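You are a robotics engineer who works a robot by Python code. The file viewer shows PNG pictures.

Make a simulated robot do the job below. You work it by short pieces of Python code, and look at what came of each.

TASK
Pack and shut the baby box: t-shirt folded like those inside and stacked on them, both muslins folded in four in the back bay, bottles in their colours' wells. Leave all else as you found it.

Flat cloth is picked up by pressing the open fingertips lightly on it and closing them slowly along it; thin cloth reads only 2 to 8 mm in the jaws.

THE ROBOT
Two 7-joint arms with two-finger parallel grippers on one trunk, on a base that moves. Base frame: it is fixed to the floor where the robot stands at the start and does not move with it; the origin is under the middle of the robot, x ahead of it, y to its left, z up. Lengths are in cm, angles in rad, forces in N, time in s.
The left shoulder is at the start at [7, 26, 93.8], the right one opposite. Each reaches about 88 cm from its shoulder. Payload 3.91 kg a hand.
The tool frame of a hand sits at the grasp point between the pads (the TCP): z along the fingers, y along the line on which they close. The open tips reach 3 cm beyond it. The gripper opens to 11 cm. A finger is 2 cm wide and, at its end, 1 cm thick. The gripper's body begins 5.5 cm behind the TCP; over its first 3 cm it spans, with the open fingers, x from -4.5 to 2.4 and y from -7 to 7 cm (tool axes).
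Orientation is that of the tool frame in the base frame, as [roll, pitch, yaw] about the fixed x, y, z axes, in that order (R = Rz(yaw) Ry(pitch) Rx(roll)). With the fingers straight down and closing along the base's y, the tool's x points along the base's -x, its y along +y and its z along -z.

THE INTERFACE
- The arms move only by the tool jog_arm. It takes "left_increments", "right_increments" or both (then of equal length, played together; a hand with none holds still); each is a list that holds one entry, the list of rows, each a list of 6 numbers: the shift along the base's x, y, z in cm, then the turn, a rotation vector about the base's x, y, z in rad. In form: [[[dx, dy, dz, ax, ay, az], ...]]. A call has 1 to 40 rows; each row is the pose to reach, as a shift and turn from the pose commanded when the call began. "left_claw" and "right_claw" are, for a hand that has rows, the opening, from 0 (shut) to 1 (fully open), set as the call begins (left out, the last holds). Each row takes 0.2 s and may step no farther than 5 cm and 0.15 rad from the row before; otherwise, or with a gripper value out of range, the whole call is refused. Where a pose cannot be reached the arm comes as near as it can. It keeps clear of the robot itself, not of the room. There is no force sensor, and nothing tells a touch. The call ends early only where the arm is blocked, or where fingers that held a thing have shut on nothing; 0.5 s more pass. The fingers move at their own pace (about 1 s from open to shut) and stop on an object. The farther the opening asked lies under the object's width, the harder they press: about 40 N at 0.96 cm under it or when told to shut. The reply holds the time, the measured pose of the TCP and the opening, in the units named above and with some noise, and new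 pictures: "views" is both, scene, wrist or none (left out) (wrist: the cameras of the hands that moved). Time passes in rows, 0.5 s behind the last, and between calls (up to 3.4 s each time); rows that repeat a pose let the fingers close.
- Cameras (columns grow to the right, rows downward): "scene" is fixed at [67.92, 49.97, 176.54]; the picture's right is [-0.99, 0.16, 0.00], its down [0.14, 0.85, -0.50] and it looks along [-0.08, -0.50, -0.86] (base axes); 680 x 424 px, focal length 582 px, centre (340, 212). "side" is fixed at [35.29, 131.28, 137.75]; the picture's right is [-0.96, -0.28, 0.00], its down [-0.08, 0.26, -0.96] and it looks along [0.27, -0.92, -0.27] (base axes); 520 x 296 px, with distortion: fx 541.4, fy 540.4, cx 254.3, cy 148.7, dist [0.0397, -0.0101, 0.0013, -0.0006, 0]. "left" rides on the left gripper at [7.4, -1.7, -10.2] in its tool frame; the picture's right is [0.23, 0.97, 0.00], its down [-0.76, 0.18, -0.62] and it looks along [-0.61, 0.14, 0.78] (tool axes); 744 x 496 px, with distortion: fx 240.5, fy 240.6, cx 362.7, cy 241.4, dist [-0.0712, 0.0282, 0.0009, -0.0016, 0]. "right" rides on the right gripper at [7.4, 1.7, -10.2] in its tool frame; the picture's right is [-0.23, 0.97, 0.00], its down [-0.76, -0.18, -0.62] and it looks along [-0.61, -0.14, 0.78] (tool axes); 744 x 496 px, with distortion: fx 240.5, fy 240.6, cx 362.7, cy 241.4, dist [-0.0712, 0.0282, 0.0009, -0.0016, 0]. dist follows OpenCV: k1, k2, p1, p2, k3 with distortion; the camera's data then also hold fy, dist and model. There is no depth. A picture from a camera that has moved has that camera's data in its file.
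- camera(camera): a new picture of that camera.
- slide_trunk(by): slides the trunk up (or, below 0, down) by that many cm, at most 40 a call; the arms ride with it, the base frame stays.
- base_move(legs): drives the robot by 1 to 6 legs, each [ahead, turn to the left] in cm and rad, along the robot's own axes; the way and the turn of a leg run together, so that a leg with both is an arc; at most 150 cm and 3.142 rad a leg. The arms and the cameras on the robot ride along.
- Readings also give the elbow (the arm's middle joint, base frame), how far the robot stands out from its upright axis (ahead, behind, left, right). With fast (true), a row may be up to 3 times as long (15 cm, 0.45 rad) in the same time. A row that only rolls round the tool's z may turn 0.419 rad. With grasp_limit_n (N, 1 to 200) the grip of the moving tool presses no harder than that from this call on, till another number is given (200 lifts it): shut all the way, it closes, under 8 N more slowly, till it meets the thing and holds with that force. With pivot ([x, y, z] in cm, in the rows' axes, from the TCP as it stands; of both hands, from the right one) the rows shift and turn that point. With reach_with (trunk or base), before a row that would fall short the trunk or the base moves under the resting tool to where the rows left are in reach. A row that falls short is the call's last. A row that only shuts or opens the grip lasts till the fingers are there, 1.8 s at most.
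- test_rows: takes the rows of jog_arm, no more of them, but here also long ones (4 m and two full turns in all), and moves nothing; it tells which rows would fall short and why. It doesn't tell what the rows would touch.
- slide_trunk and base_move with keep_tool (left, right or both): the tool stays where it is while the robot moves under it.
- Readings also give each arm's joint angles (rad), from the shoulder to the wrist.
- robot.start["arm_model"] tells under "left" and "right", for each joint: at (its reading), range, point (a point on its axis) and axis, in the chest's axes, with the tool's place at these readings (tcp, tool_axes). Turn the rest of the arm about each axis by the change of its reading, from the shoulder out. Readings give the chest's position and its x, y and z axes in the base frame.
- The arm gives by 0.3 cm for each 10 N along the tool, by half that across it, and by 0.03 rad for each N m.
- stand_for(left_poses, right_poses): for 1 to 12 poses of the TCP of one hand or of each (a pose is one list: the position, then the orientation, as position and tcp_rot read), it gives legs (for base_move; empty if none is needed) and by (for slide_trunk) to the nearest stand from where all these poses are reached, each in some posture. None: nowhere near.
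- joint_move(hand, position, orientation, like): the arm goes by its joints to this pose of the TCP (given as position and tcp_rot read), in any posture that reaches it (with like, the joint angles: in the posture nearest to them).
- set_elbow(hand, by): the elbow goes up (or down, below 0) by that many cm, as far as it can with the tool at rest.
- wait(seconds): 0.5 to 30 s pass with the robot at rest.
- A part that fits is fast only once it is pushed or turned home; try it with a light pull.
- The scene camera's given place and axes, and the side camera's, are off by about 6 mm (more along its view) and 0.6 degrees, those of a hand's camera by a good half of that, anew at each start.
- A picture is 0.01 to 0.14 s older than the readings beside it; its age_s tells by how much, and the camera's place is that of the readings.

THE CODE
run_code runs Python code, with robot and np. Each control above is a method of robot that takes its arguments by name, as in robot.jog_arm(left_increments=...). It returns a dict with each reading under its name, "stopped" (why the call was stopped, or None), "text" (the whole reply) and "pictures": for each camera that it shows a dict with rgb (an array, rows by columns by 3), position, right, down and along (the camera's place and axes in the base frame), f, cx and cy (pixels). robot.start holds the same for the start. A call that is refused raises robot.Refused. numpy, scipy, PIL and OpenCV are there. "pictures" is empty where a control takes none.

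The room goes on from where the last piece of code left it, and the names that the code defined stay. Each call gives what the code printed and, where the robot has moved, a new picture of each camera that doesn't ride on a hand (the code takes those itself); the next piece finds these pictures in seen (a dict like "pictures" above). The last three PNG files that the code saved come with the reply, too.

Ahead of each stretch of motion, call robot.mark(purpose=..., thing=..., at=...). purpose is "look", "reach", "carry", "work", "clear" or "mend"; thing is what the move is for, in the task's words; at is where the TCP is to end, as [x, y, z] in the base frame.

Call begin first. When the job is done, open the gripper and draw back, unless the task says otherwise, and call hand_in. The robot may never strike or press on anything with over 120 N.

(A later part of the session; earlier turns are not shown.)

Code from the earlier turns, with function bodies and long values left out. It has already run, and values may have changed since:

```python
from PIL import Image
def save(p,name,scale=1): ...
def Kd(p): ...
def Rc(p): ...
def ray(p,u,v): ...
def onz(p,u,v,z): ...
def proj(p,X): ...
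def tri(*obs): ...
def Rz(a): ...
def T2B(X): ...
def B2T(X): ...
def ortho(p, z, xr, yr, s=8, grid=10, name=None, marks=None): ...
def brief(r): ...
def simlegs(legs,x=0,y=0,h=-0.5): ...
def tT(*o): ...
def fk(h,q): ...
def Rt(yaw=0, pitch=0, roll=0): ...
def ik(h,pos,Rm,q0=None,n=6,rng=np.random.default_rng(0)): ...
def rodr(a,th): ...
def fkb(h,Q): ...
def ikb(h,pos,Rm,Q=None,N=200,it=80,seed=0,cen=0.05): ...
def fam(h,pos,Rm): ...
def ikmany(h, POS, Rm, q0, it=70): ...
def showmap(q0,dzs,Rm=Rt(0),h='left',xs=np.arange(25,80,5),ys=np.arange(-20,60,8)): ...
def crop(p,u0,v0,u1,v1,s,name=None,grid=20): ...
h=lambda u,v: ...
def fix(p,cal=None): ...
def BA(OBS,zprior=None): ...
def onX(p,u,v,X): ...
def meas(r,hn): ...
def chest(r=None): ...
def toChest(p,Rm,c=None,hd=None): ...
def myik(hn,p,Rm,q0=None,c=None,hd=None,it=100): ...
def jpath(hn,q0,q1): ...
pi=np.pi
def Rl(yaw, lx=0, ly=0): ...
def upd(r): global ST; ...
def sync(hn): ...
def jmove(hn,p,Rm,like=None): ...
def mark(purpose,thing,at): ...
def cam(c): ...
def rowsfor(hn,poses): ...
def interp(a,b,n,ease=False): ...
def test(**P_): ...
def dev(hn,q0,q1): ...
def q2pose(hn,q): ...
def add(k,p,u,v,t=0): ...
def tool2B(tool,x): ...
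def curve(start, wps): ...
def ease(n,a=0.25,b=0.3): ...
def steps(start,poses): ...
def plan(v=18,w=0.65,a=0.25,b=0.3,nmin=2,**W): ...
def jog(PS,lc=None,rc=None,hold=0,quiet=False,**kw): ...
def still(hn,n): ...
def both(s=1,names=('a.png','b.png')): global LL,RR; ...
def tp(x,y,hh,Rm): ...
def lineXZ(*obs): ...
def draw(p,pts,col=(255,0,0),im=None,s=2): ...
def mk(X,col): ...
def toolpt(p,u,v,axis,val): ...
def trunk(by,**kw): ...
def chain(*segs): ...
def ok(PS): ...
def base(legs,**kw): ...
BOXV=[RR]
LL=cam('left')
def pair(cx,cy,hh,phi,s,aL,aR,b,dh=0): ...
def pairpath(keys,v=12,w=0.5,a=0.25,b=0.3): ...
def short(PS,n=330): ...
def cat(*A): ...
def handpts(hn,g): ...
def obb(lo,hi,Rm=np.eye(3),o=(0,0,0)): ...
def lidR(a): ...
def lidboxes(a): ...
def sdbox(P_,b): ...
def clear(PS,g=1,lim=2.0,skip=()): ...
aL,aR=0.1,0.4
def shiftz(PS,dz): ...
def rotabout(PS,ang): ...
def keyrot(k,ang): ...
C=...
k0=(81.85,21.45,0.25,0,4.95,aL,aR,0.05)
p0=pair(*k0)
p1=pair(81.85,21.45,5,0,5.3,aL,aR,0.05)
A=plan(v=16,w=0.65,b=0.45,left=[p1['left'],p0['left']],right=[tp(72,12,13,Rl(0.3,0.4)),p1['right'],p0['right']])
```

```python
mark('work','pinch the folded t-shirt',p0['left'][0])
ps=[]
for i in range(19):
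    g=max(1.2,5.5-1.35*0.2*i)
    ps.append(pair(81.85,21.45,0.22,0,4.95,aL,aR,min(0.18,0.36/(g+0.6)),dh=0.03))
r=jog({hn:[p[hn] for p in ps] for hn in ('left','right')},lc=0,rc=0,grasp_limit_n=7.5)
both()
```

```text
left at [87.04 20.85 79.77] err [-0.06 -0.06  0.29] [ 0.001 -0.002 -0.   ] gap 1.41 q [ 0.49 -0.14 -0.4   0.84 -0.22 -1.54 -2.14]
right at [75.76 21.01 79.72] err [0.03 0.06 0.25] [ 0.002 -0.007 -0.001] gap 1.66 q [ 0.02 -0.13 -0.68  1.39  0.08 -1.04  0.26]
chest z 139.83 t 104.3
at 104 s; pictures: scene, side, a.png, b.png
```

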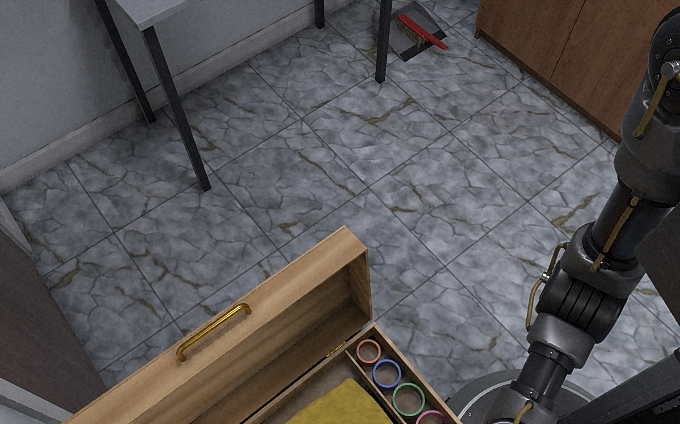

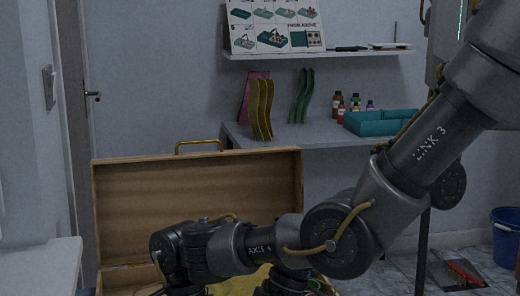

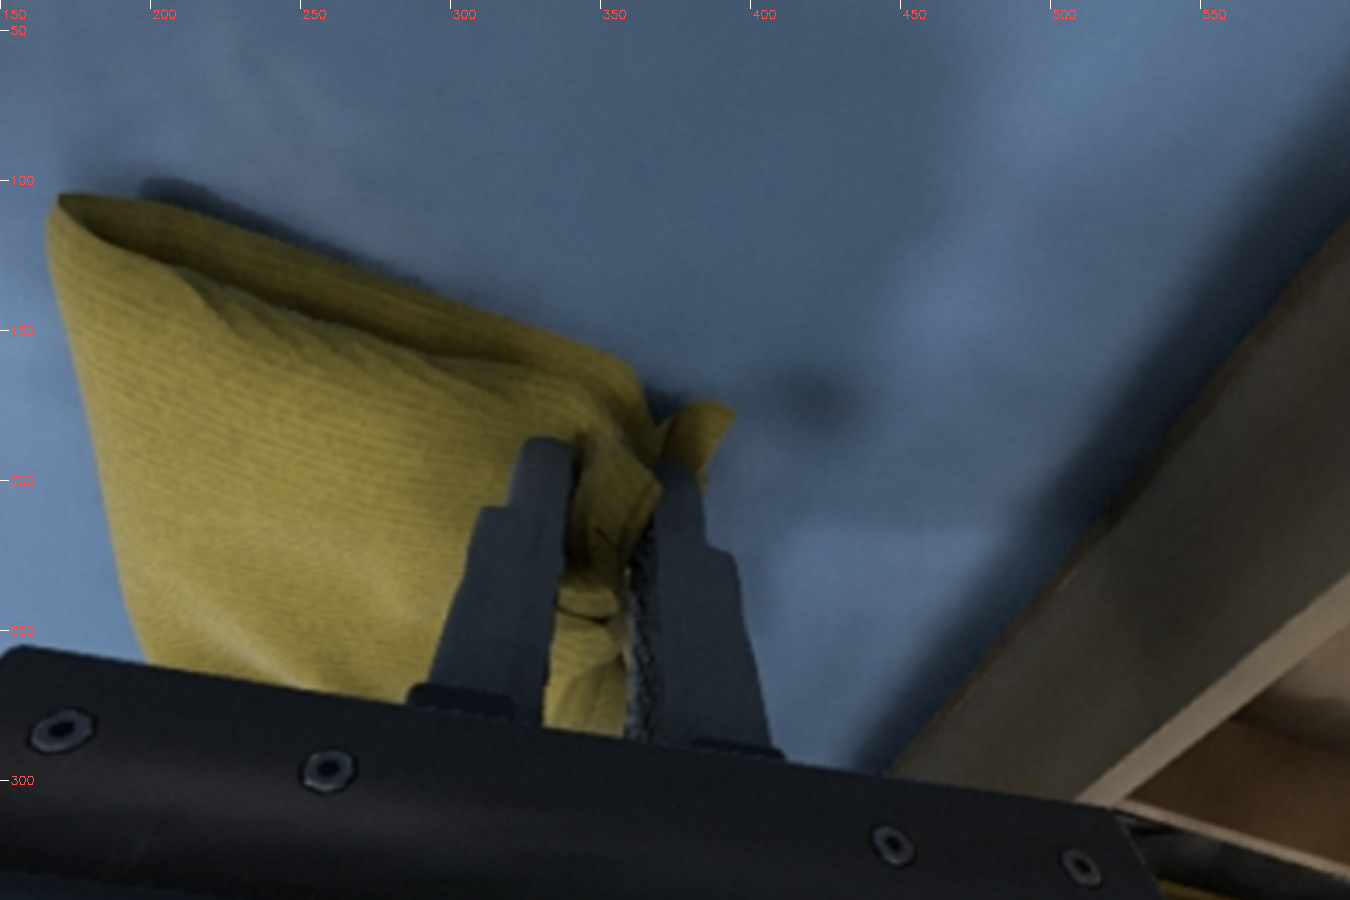

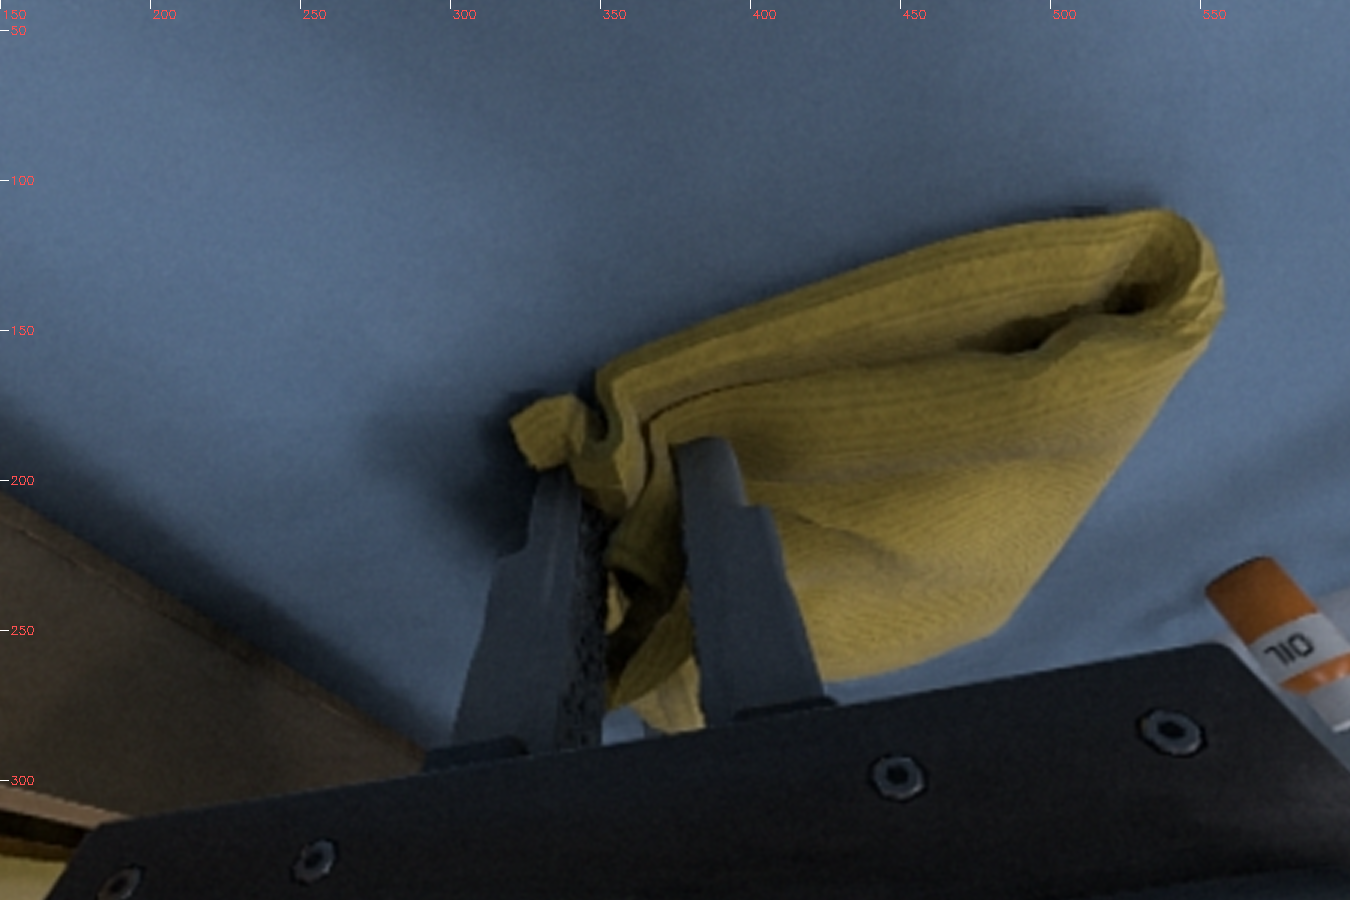

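```python
k0=(81.85,21.45,0.22,0,4.95,aL,aR,0.18)
def sub(PS,k): return {hn:ps[k-1::k]+([ps[-1]] if len(ps)%k else []) for hn,ps in PS.items()}
for bb,l2,xm,be in [(-0.45,0.45,75,-0.15),(-0.55,0.42,74,-0.25),(-0.6,0.4,73,-0.3),(-0.55,0.35,74,-0.2)]:
    K1=[k0,(81.5,24,8,0.1,4.95,aL,aR,0.05),(79,21,16.2,0.65,4.95,0.1,0.38,bb/2),(xm,9,16.8,1.35,4.95,0.3,0.12,bb),(67.5,1.0,16,pi/2,4.95,l2,-0.06,bb)]
    K2=[K1[-1],(68,0.4,13.8,pi/2,4.95,l2,-0.06,bb),(73.3,0.2,11.2,pi/2,4.95,l2,-0.03,bb*.8),(76.8,0.2,7,pi/2,4.95,0.38,0,(bb+be)/2),(77.5,0.2,4.6,pi/2,4.95,0.38,0,be)]
    B=pairpath(K1,v=18,w=0.7,a=0.12,b=0.15);C=pairpath(K2,v=14,w=0.5,a=0,b=0)
    print(bb,len(B['left']),len(C['left']),short({hn:B[hn][:40] for hn in B},300));print('    ',short(cat(sub(B,2),C),300));clear(cat(B,C),1.3)
```

```text
-0.45 27 12 every row is in reach
     every row is in reach
clear: {('right', 'lid top'): (1.1, 28.0, (8.2, 1.9, -11.0)), ('right', 'lid near'): (1.1, 29.0, (8.2, 1.9, -11.0))}
-0.55 28 13 every row is in reach
     every row is in reach
clear: {('right', 'lid top'): (1.4, 29.0, (8.2, 1.9, -11.0)), ('right', 'lid near'): (0.6, 30.0, (8.2, 1.9, -11.0))}
-0.6 28 13 every row is in reach
     every row is in reach
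clear: {('right', 'lid top'): (1.5, 28.0, (8.2, 1.9, -11.0)), ('right', 'lid near'): (0.4, 31.0, (8.2, 1.9, -11.0))}
-0.55 28 14 every row is in reach
     every row is in reach
clear: {('right', 'lid top'): (1.4, 29.0, (8.2, 1.9, -11.0)), ('right', 'lid near'): (0.6, 30.0, (8.2, 1.9, -11.0)), 'hands': (3.8, 30.0)}
at 104 s; pictures: scene, side
```

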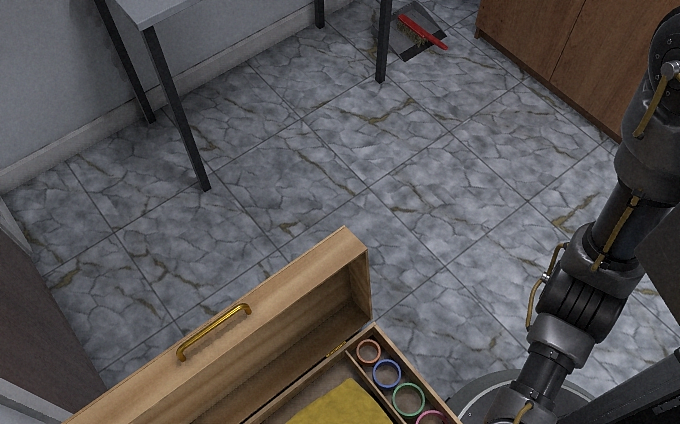

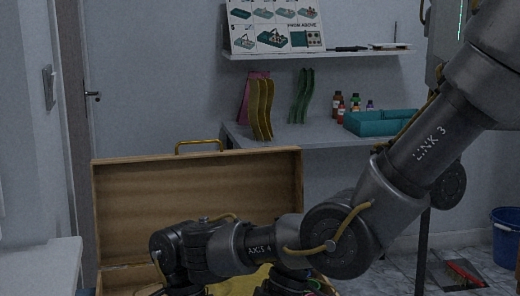

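```python
bb,l2,xm,be=-0.42,0.48,75,-0.15
K1=[k0,(81.5,24,8,0.1,4.95,aL,aR,0.05),(79,21.5,16.4,0.65,4.95,0.1,0.38,bb/2),(xm,9,17.2,1.35,4.95,0.32,0.1,bb),(68,1.0,16.3,pi/2,4.95,l2,-0.13,bb)]
B=pairpath(K1,v=18,w=0.7,a=0.12,b=0.2);clear(B,1.3);ok(B)
mark('carry','folded t-shirt',B['left'][-1][0])
r=jog(B,lc=0,rc=0,grasp_limit_n=20)
both(0);save(LL,'a.png',2);save(RR,'b.png',2)
```

```text
clear: {}
every row is in reach
left at [66.91  7.33 95.4 ] err [-0.   -0.01  0.04] [ 0.004 -0.002 -0.004] gap 0.9 q [ 0.48  0.04 -1.58  1.82  0.65 -1.45 -0.32]
right at [66.79 -3.56 95.34] err [0. 0. 0.] [ 0.004  0.002 -0.002] gap 0.99 q [-0.16  0.09 -0.18  2.19 -0.19 -1.59 -1.51]
chest z 139.82 t 110.5
at 111 s; pictures: scene, side, a.png, b.png
```

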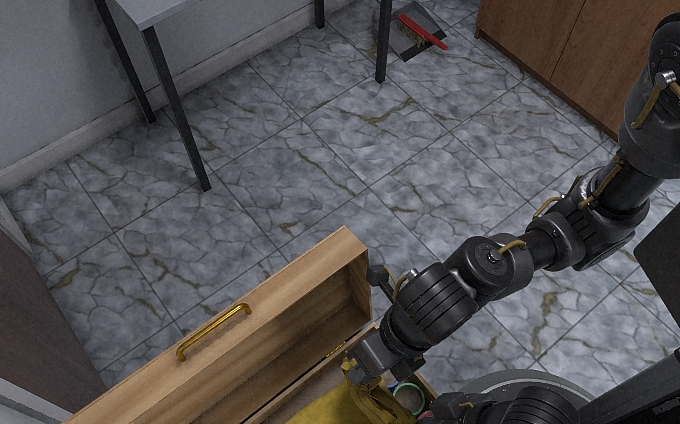

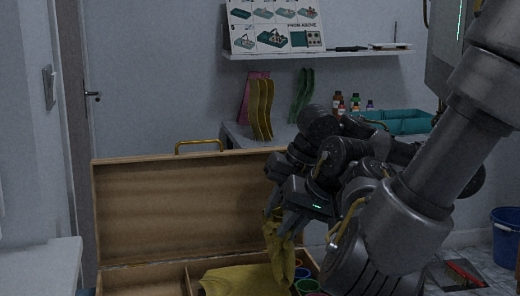

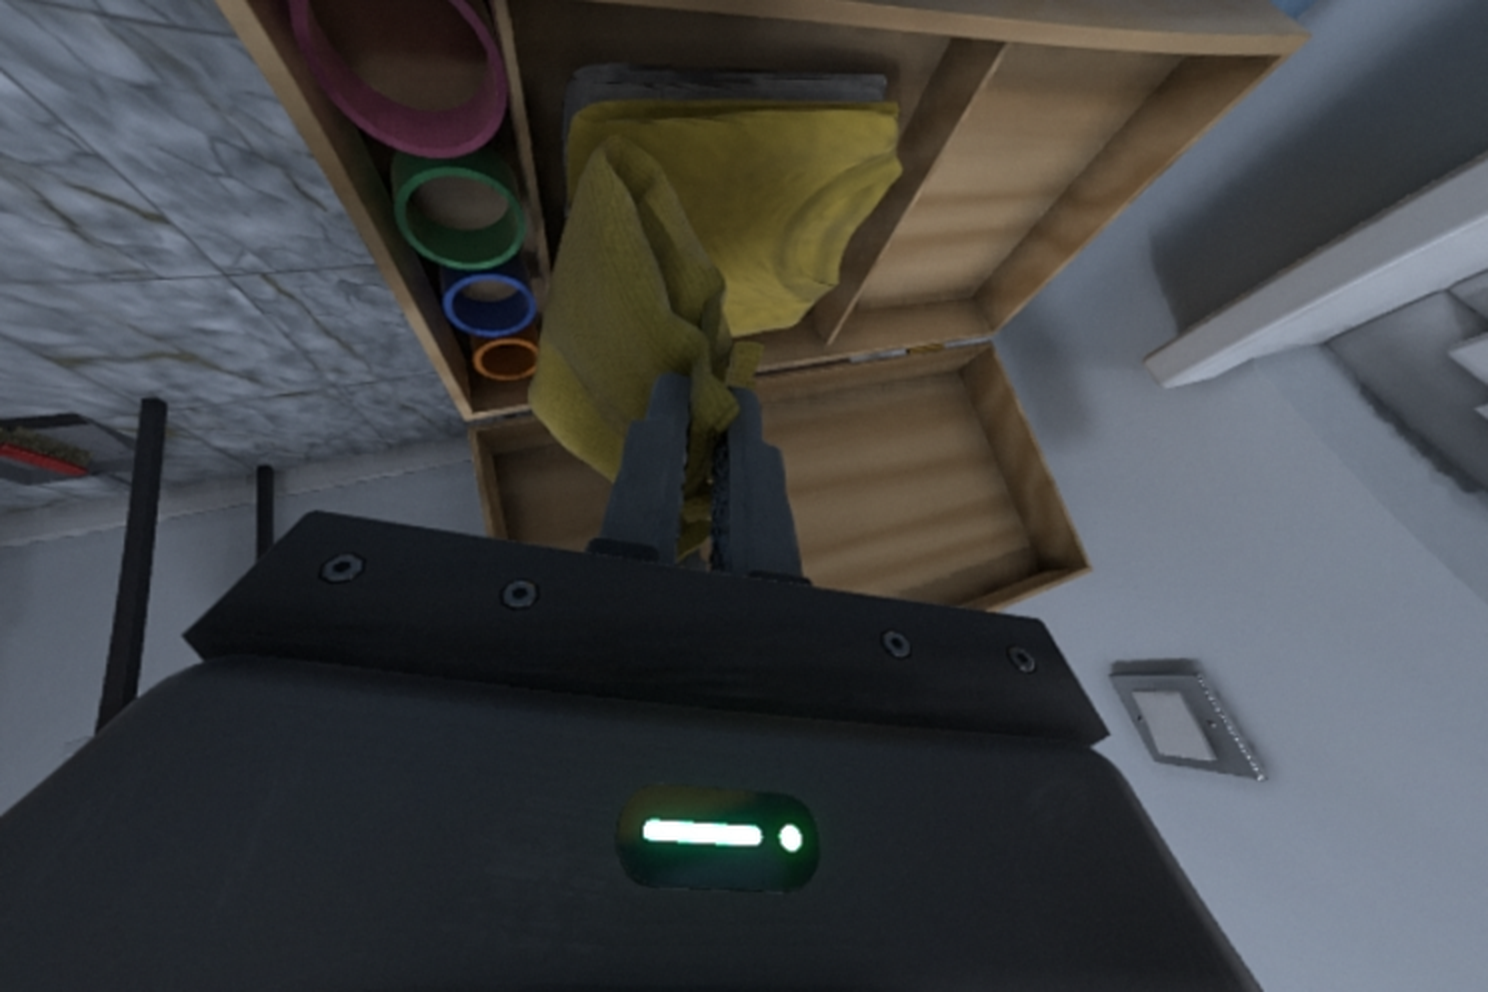

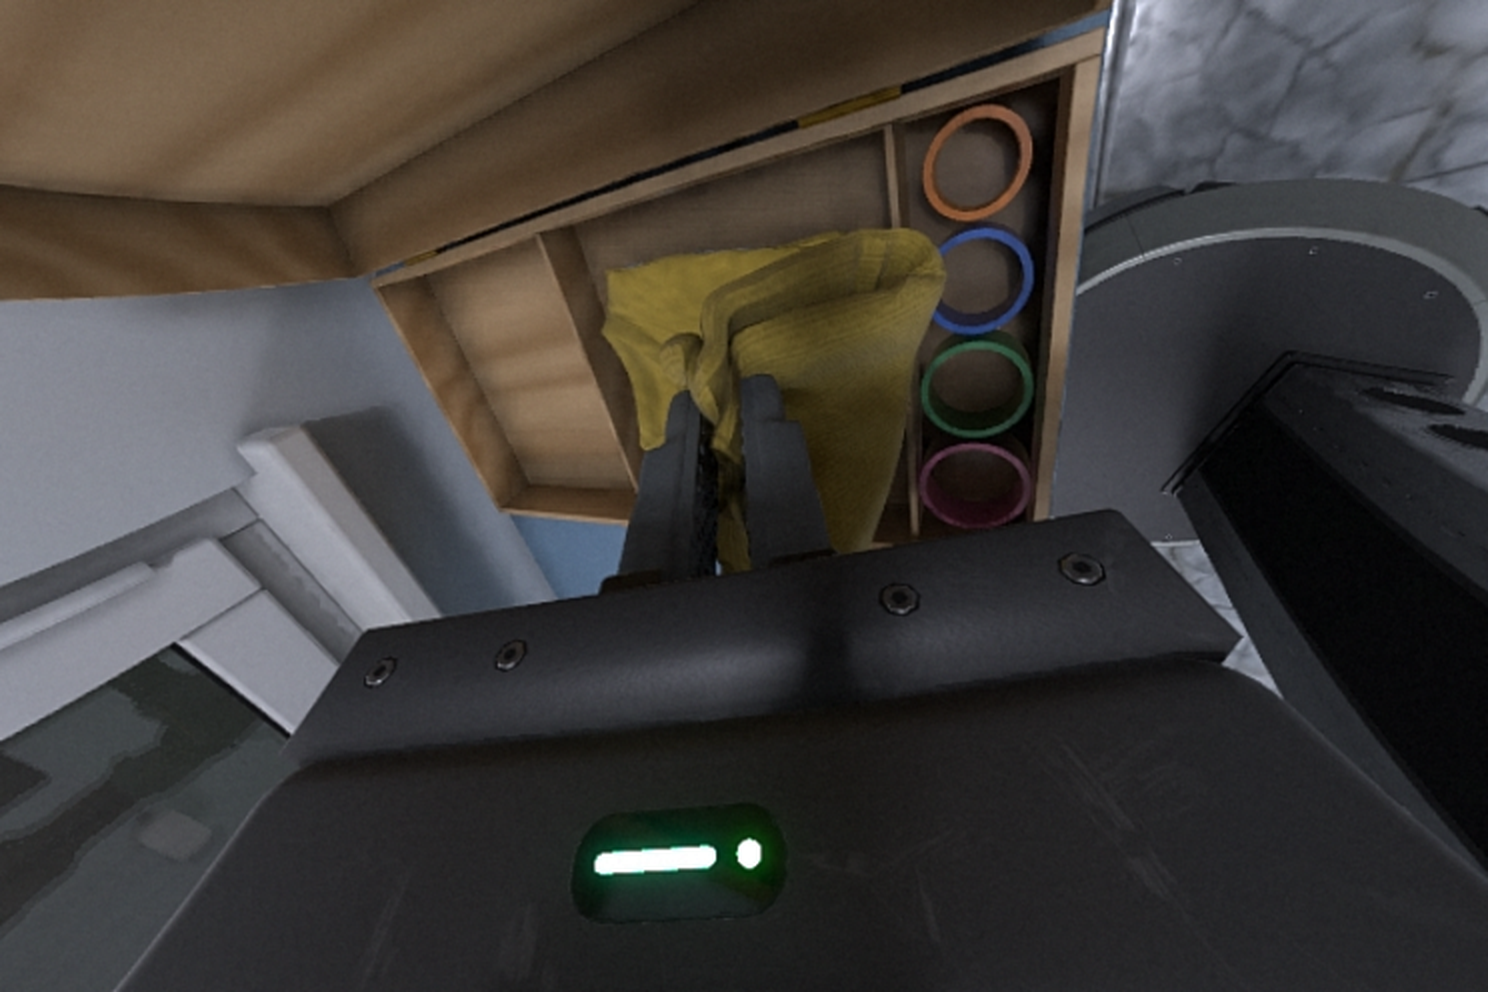

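```python
BOXV+=[LL,RR]
print('right bottom corner',tT((RR,*h(925,248)),(LL,*h(535,405))))
print('left bottom corner',tT((LL,*h(612,140)),(seen['side'],287,288)))
for z in (81,82,83): print(z,B2T(onz(LL,*h(612,140),z)).round(1),B2T(onz(RR,*h(915,235),z)).round(1),B2T(onz(RR,*h(946,272),z)).round(1))
crop(seen['side'],180,180,360,296,6,'a.png')
Image.fromarray(np.clip(np.hstack([ortho(p,78.9,(56,70),(-13,13),s=26,grid=1) for p in (RR,LL)])*1.4,0,255).astype(np.uint8)).save('b.png')
```

```text
right bottom corner (array([63. , -6.4, 84. ]), [0.26, 0.26])
left bottom corner (array([67.4,  7.8, 83. ]), [0.03, 0.03])
81 [67.8  6.5 81. ] [63.9 -6.6 81. ] [62.8 -4.9 81. ]
82 [67.6  7.1 82. ] [63.8 -6.7 82. ] [62.7 -5.1 82. ]
83 [67.4  7.8 83. ] [63.7 -6.8 83. ] [62.6 -5.3 83. ]
at 111 s; pictures: a.png, b.png
```

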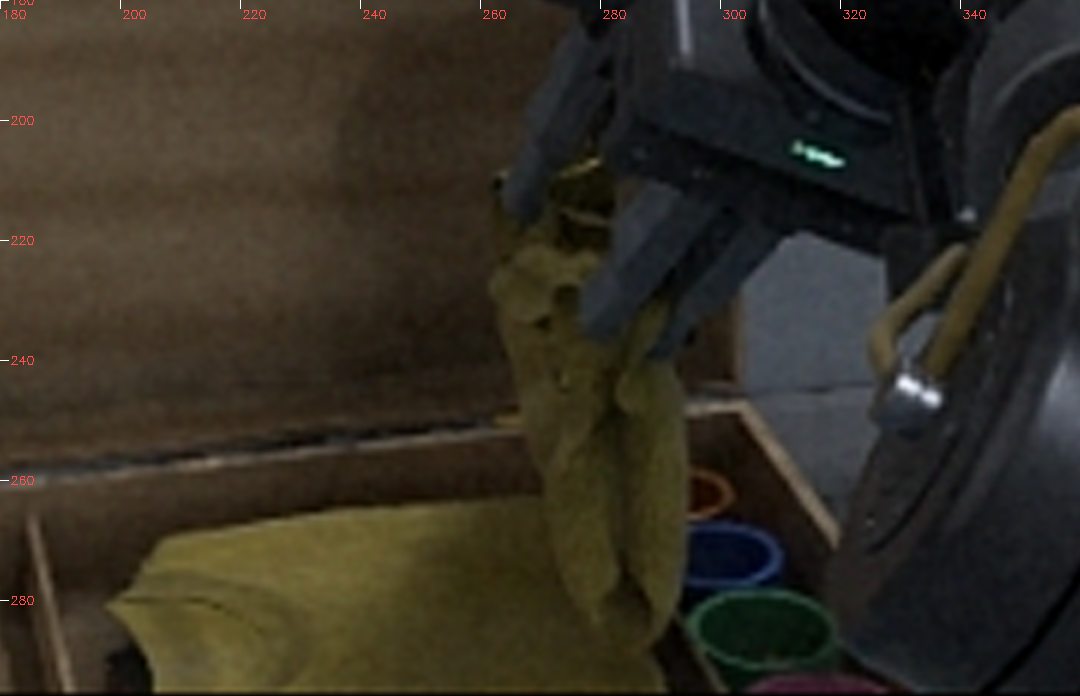

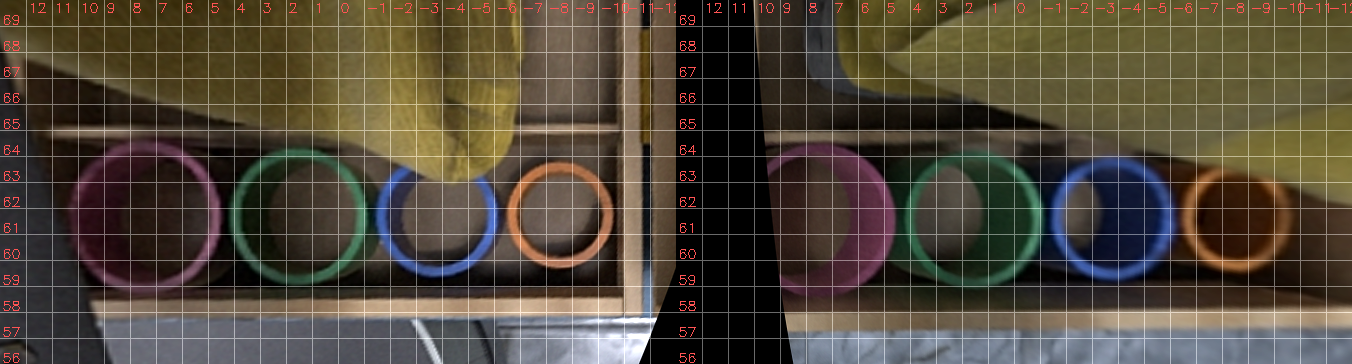

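```python
K2=[K1[-1],(69.3,0.6,13.4,pi/2+0.15,4.95,l2,-0.12,bb),(74,0.5,11.0,pi/2+0.08,4.95,0.45,-0.06,bb*.8),(77.1,0.45,7.2,pi/2,4.95,0.4,0,-0.25),(77.9,0.45,4.6,pi/2,4.95,0.38,0,-0.12)]
C=pairpath(K2,v=9,w=0.4,a=0.2,b=0.35);clear(C,1.0);ok(C)
mark('carry','folded t-shirt onto the stack',C['left'][-1][0])
r=jog(C)
both(0);save(LL,'a.png',2);save(RR,'b.png',2)
Image.fromarray(np.clip(np.hstack([ortho(p,80.5,(60,90),(-13,13),s=24,grid=2) for p in (RR,LL)])*1.3,0,255).astype(np.uint8)).save('c.png')
```

```text
clear: {('right', 'lid top'): (1.1, 3.0, (8.2, 1.9, -11.0))}
every row is in reach
left at [77.42  6.55 84.53] err [-0.15  0.03  0.62] [-0.005 -0.007 -0.001] gap 0.9 q [ 0.33 -0.1  -0.7   1.26 -0.5  -1.13 -0.01]
right at [77.47 -4.31 84.64] err [-0.07  0.19  0.86] [-0.003 -0.01   0.005] gap 0.96 q [ 0.21 -0.05 -0.13  1.45 -0.1  -1.54 -1.7 ]
chest z 139.86 t 114.8
at 115 s; pictures: scene, side, a.png, b.png, c.png
```

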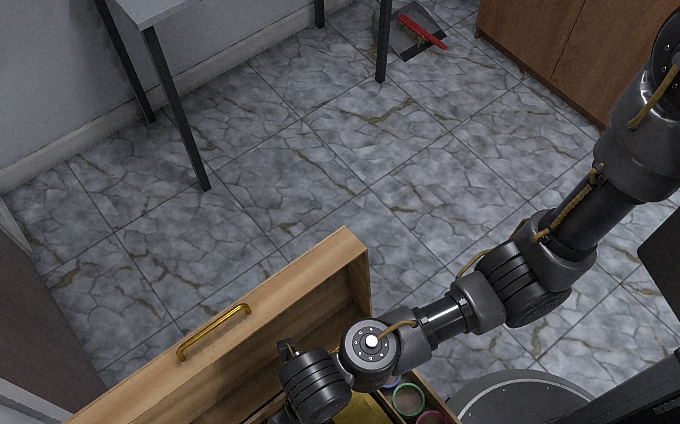

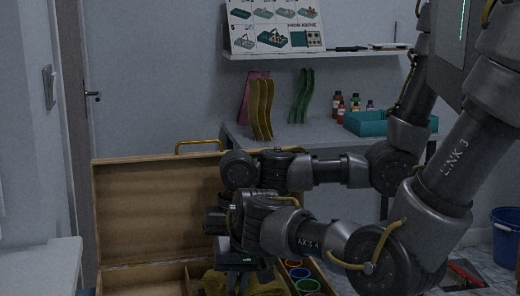

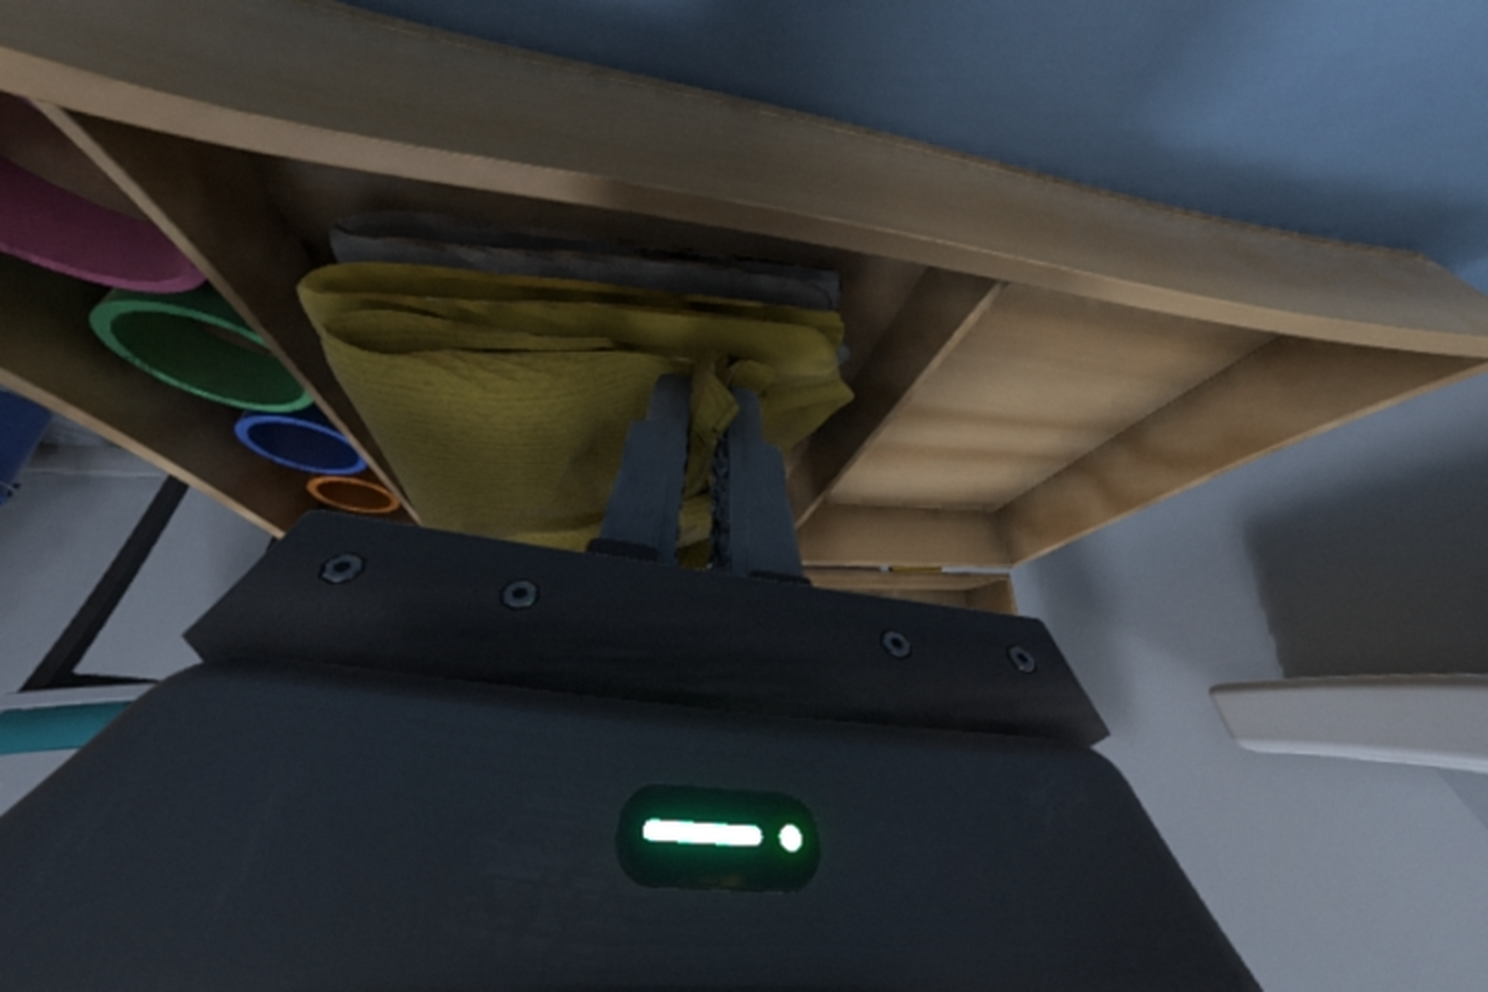

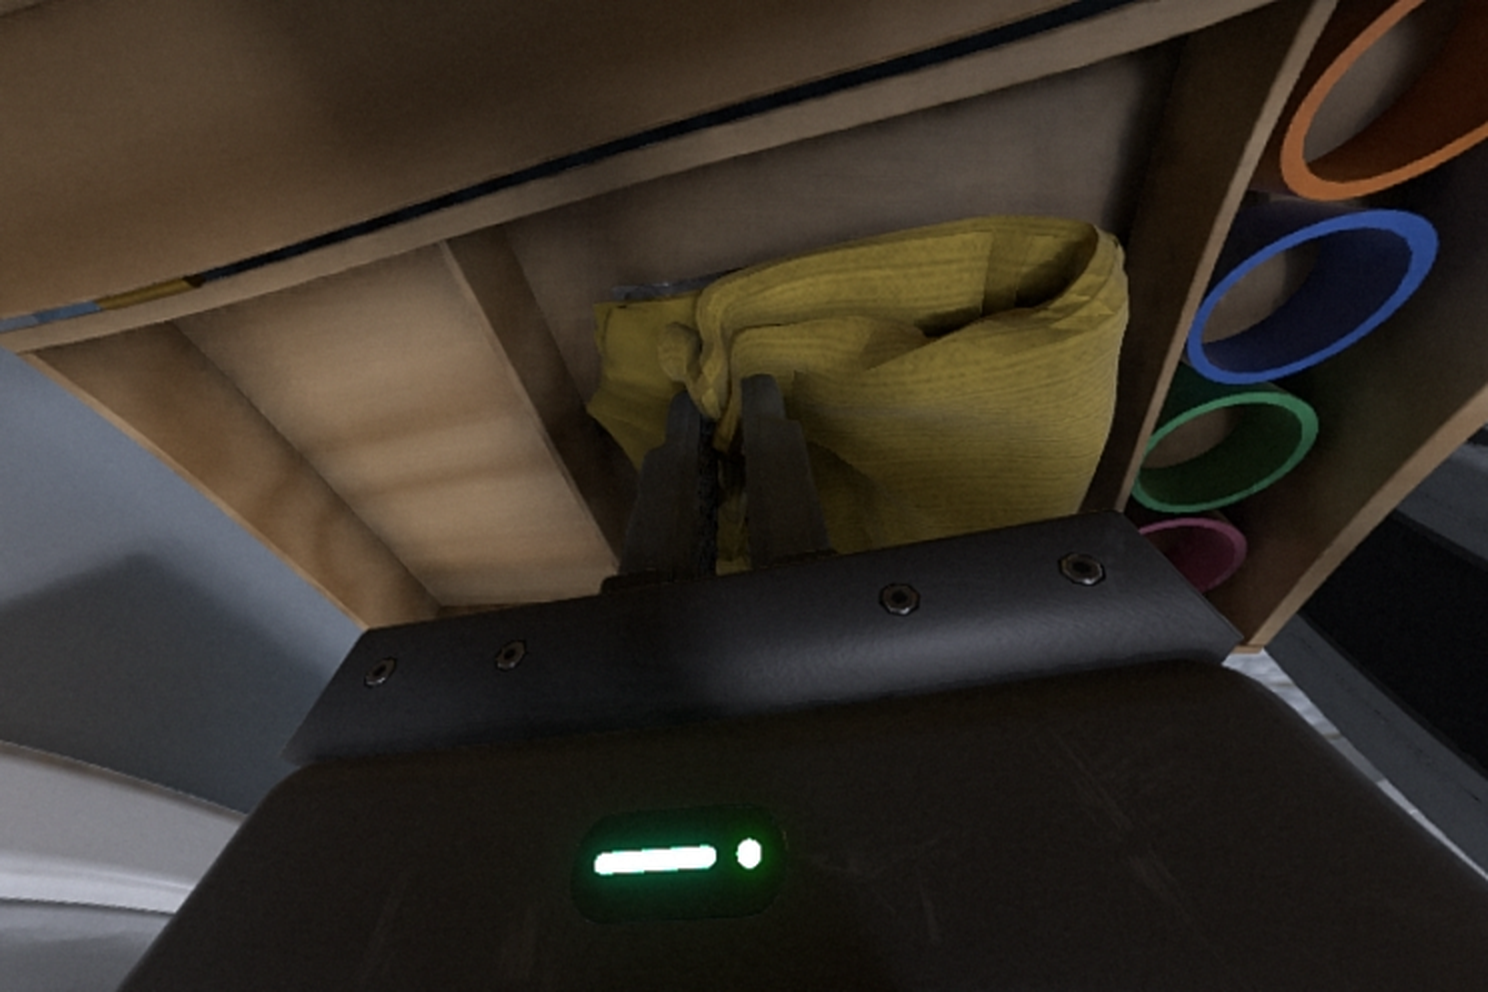

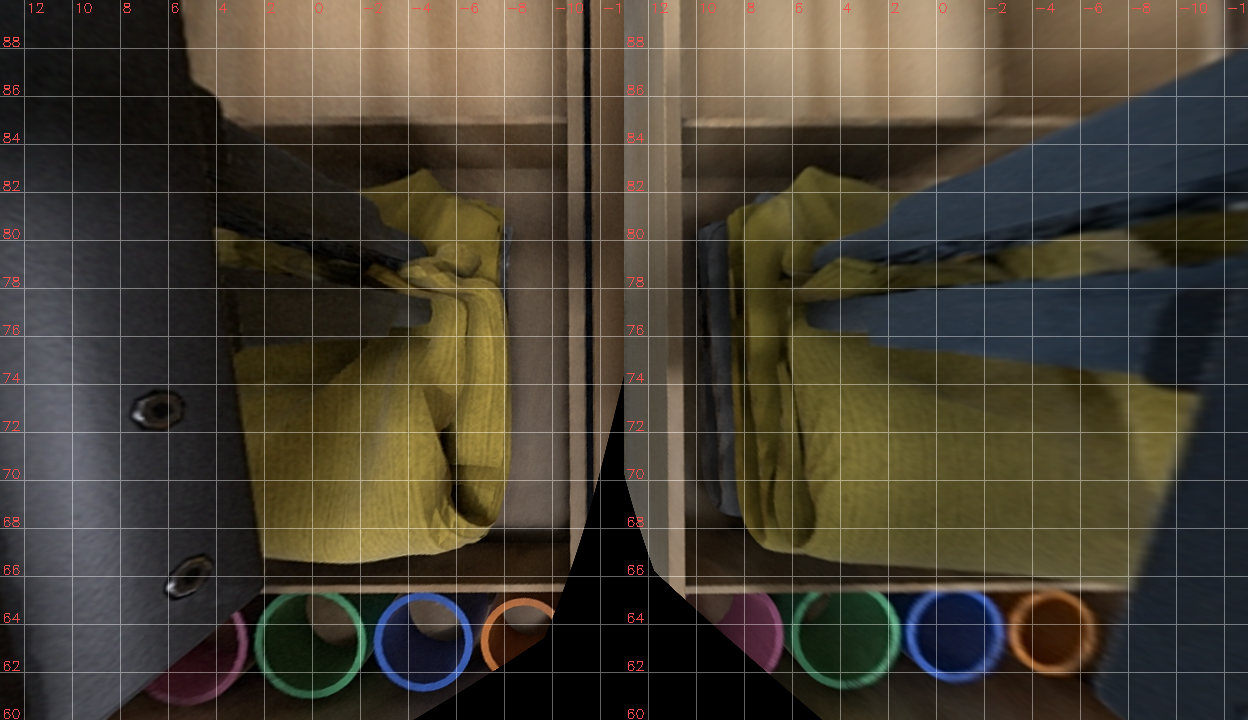

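```python
mark('clear','folded t-shirt on the stack',(80,5.4,85))
ks=[(77.9,0.45,5.3,pi/2,4.95,0.38,0,-0.02,-0.12),(78.5,0.45,5.4,pi/2,4.95,0.38,0,0.07,-0.12),(79.3,0.45,5.5,pi/2,4.95,0.38,0,0.13,-0.12),(80,0.45,5.55,pi/2,4.95,0.38,0,0.14,-0.12)]
ps=[pair(*k) for k in ks];PS={hn:[p[hn] for p in ps] for hn in ('left','right')}
print(short(PS));clear(PS,5.5)
r=jog({hn:PS[hn][:1] for hn in PS})
PS={hn:PS[hn][1:] for hn in PS}
if 'every' in short(PS):
    r=jog(PS,lc=5.3,rc=5.3)
    both(0);save(LL,'a.png',2);save(RR,'b.png',2)
```

```text
every row is in reach
clear: {}
left at [77.82  6.5  84.7 ] err [-0.02 -0.02  0.19] [-0.002  0.001 -0.002] gap 0.9 q [ 0.37 -0.14 -0.59  1.18 -0.73 -1.13  0.13]
right at [77.92 -4.38 84.91] err [0.08 0.12 0.29] [-0.002 -0.001  0.001] gap 0.96 q [ 0.27 -0.05 -0.15  1.39 -0.09 -1.64 -1.68]
chest z 139.85 t 116.4
left at [80.35  6.52 84.81] err [-0.04  0.    0.08] [-0.001 -0.    -0.   ] gap 5.28 q [ 0.49 -0.18 -0.4   0.94 -0.95 -1.08  0.19]
right at [80.43 -4.47 84.85] err [0.02 0.03 0.01] [ 0.003 -0.    -0.002] gap 5.31 q [ 0.43 -0.08 -0.18  1.13 -0.08 -1.71 -1.66]
chest z 139.85 t 118.0
at 118 s; pictures: scene, side, a.png, b.png
```

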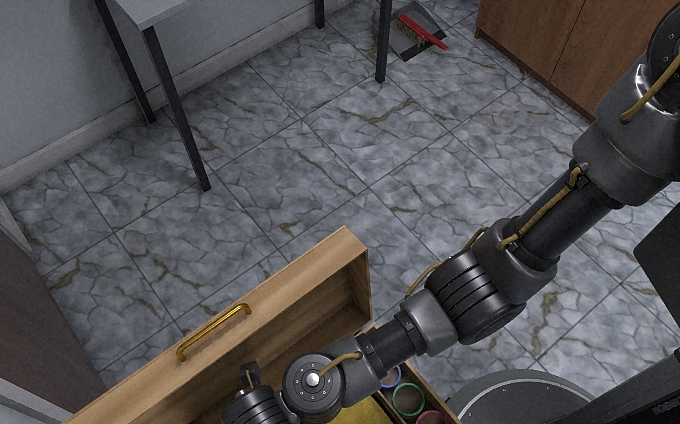

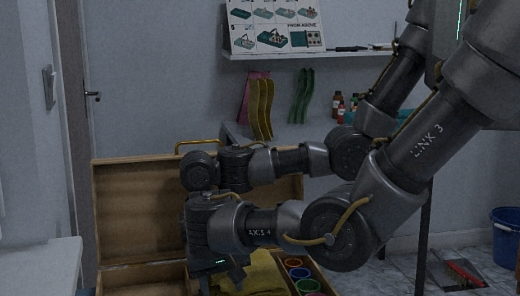

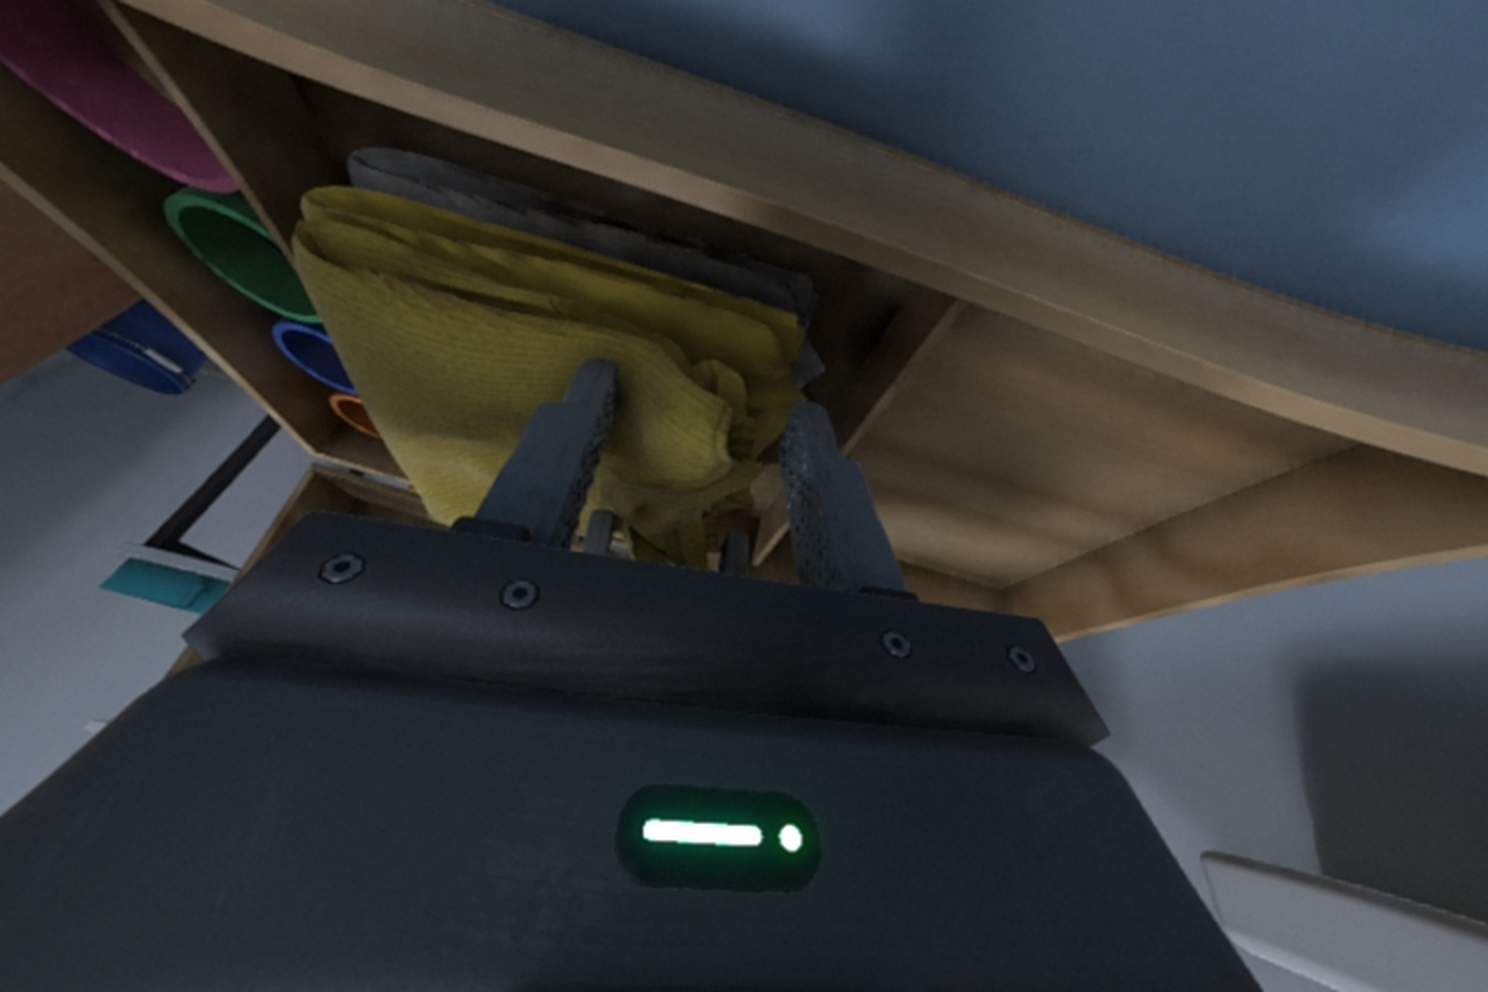

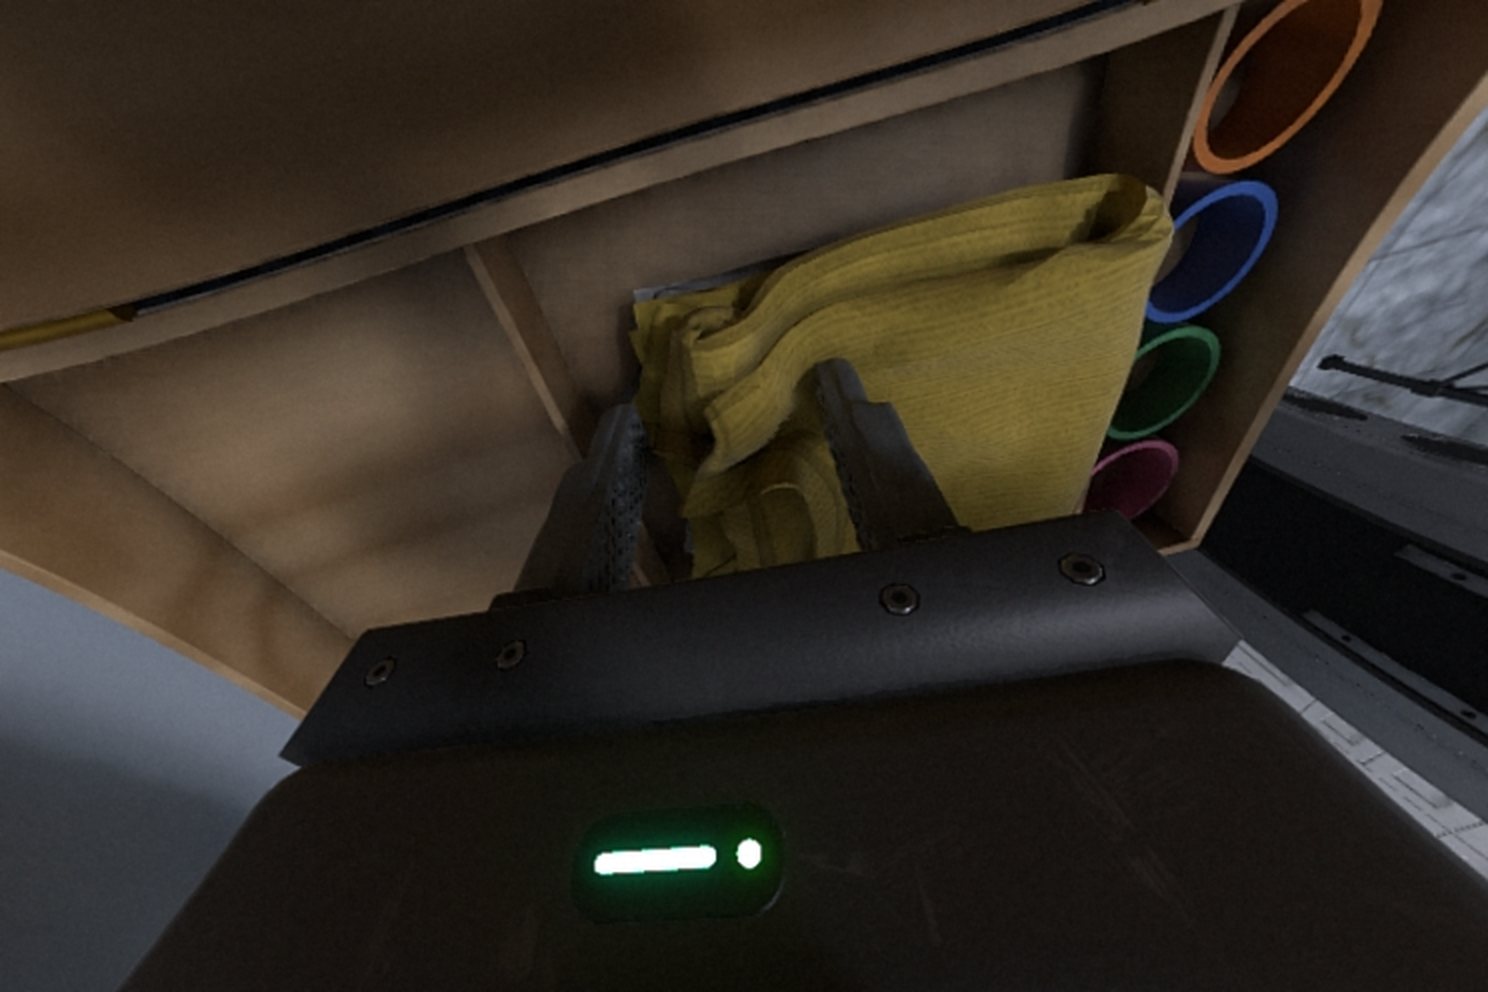

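```python
def bright(im,k=1.5): return np.clip(im.astype(float)*k,0,255).astype(np.uint8)
Image.fromarray(bright(np.hstack([crop(LL,290,140,420,290,5.5),crop(RR,300,125,430,275,5.5)]),1.7)).save('a.png')
Image.fromarray(bright(np.hstack([ortho(p,81.3,(60,90),(-13,13),s=24,grid=2) for p in (RR,LL)]),1.4)).save('c.png')
crop(seen['side'],170,230,330,296,8,'b.png')
```

```text
at 118 s; pictures: a.png, c.png, b.png
```

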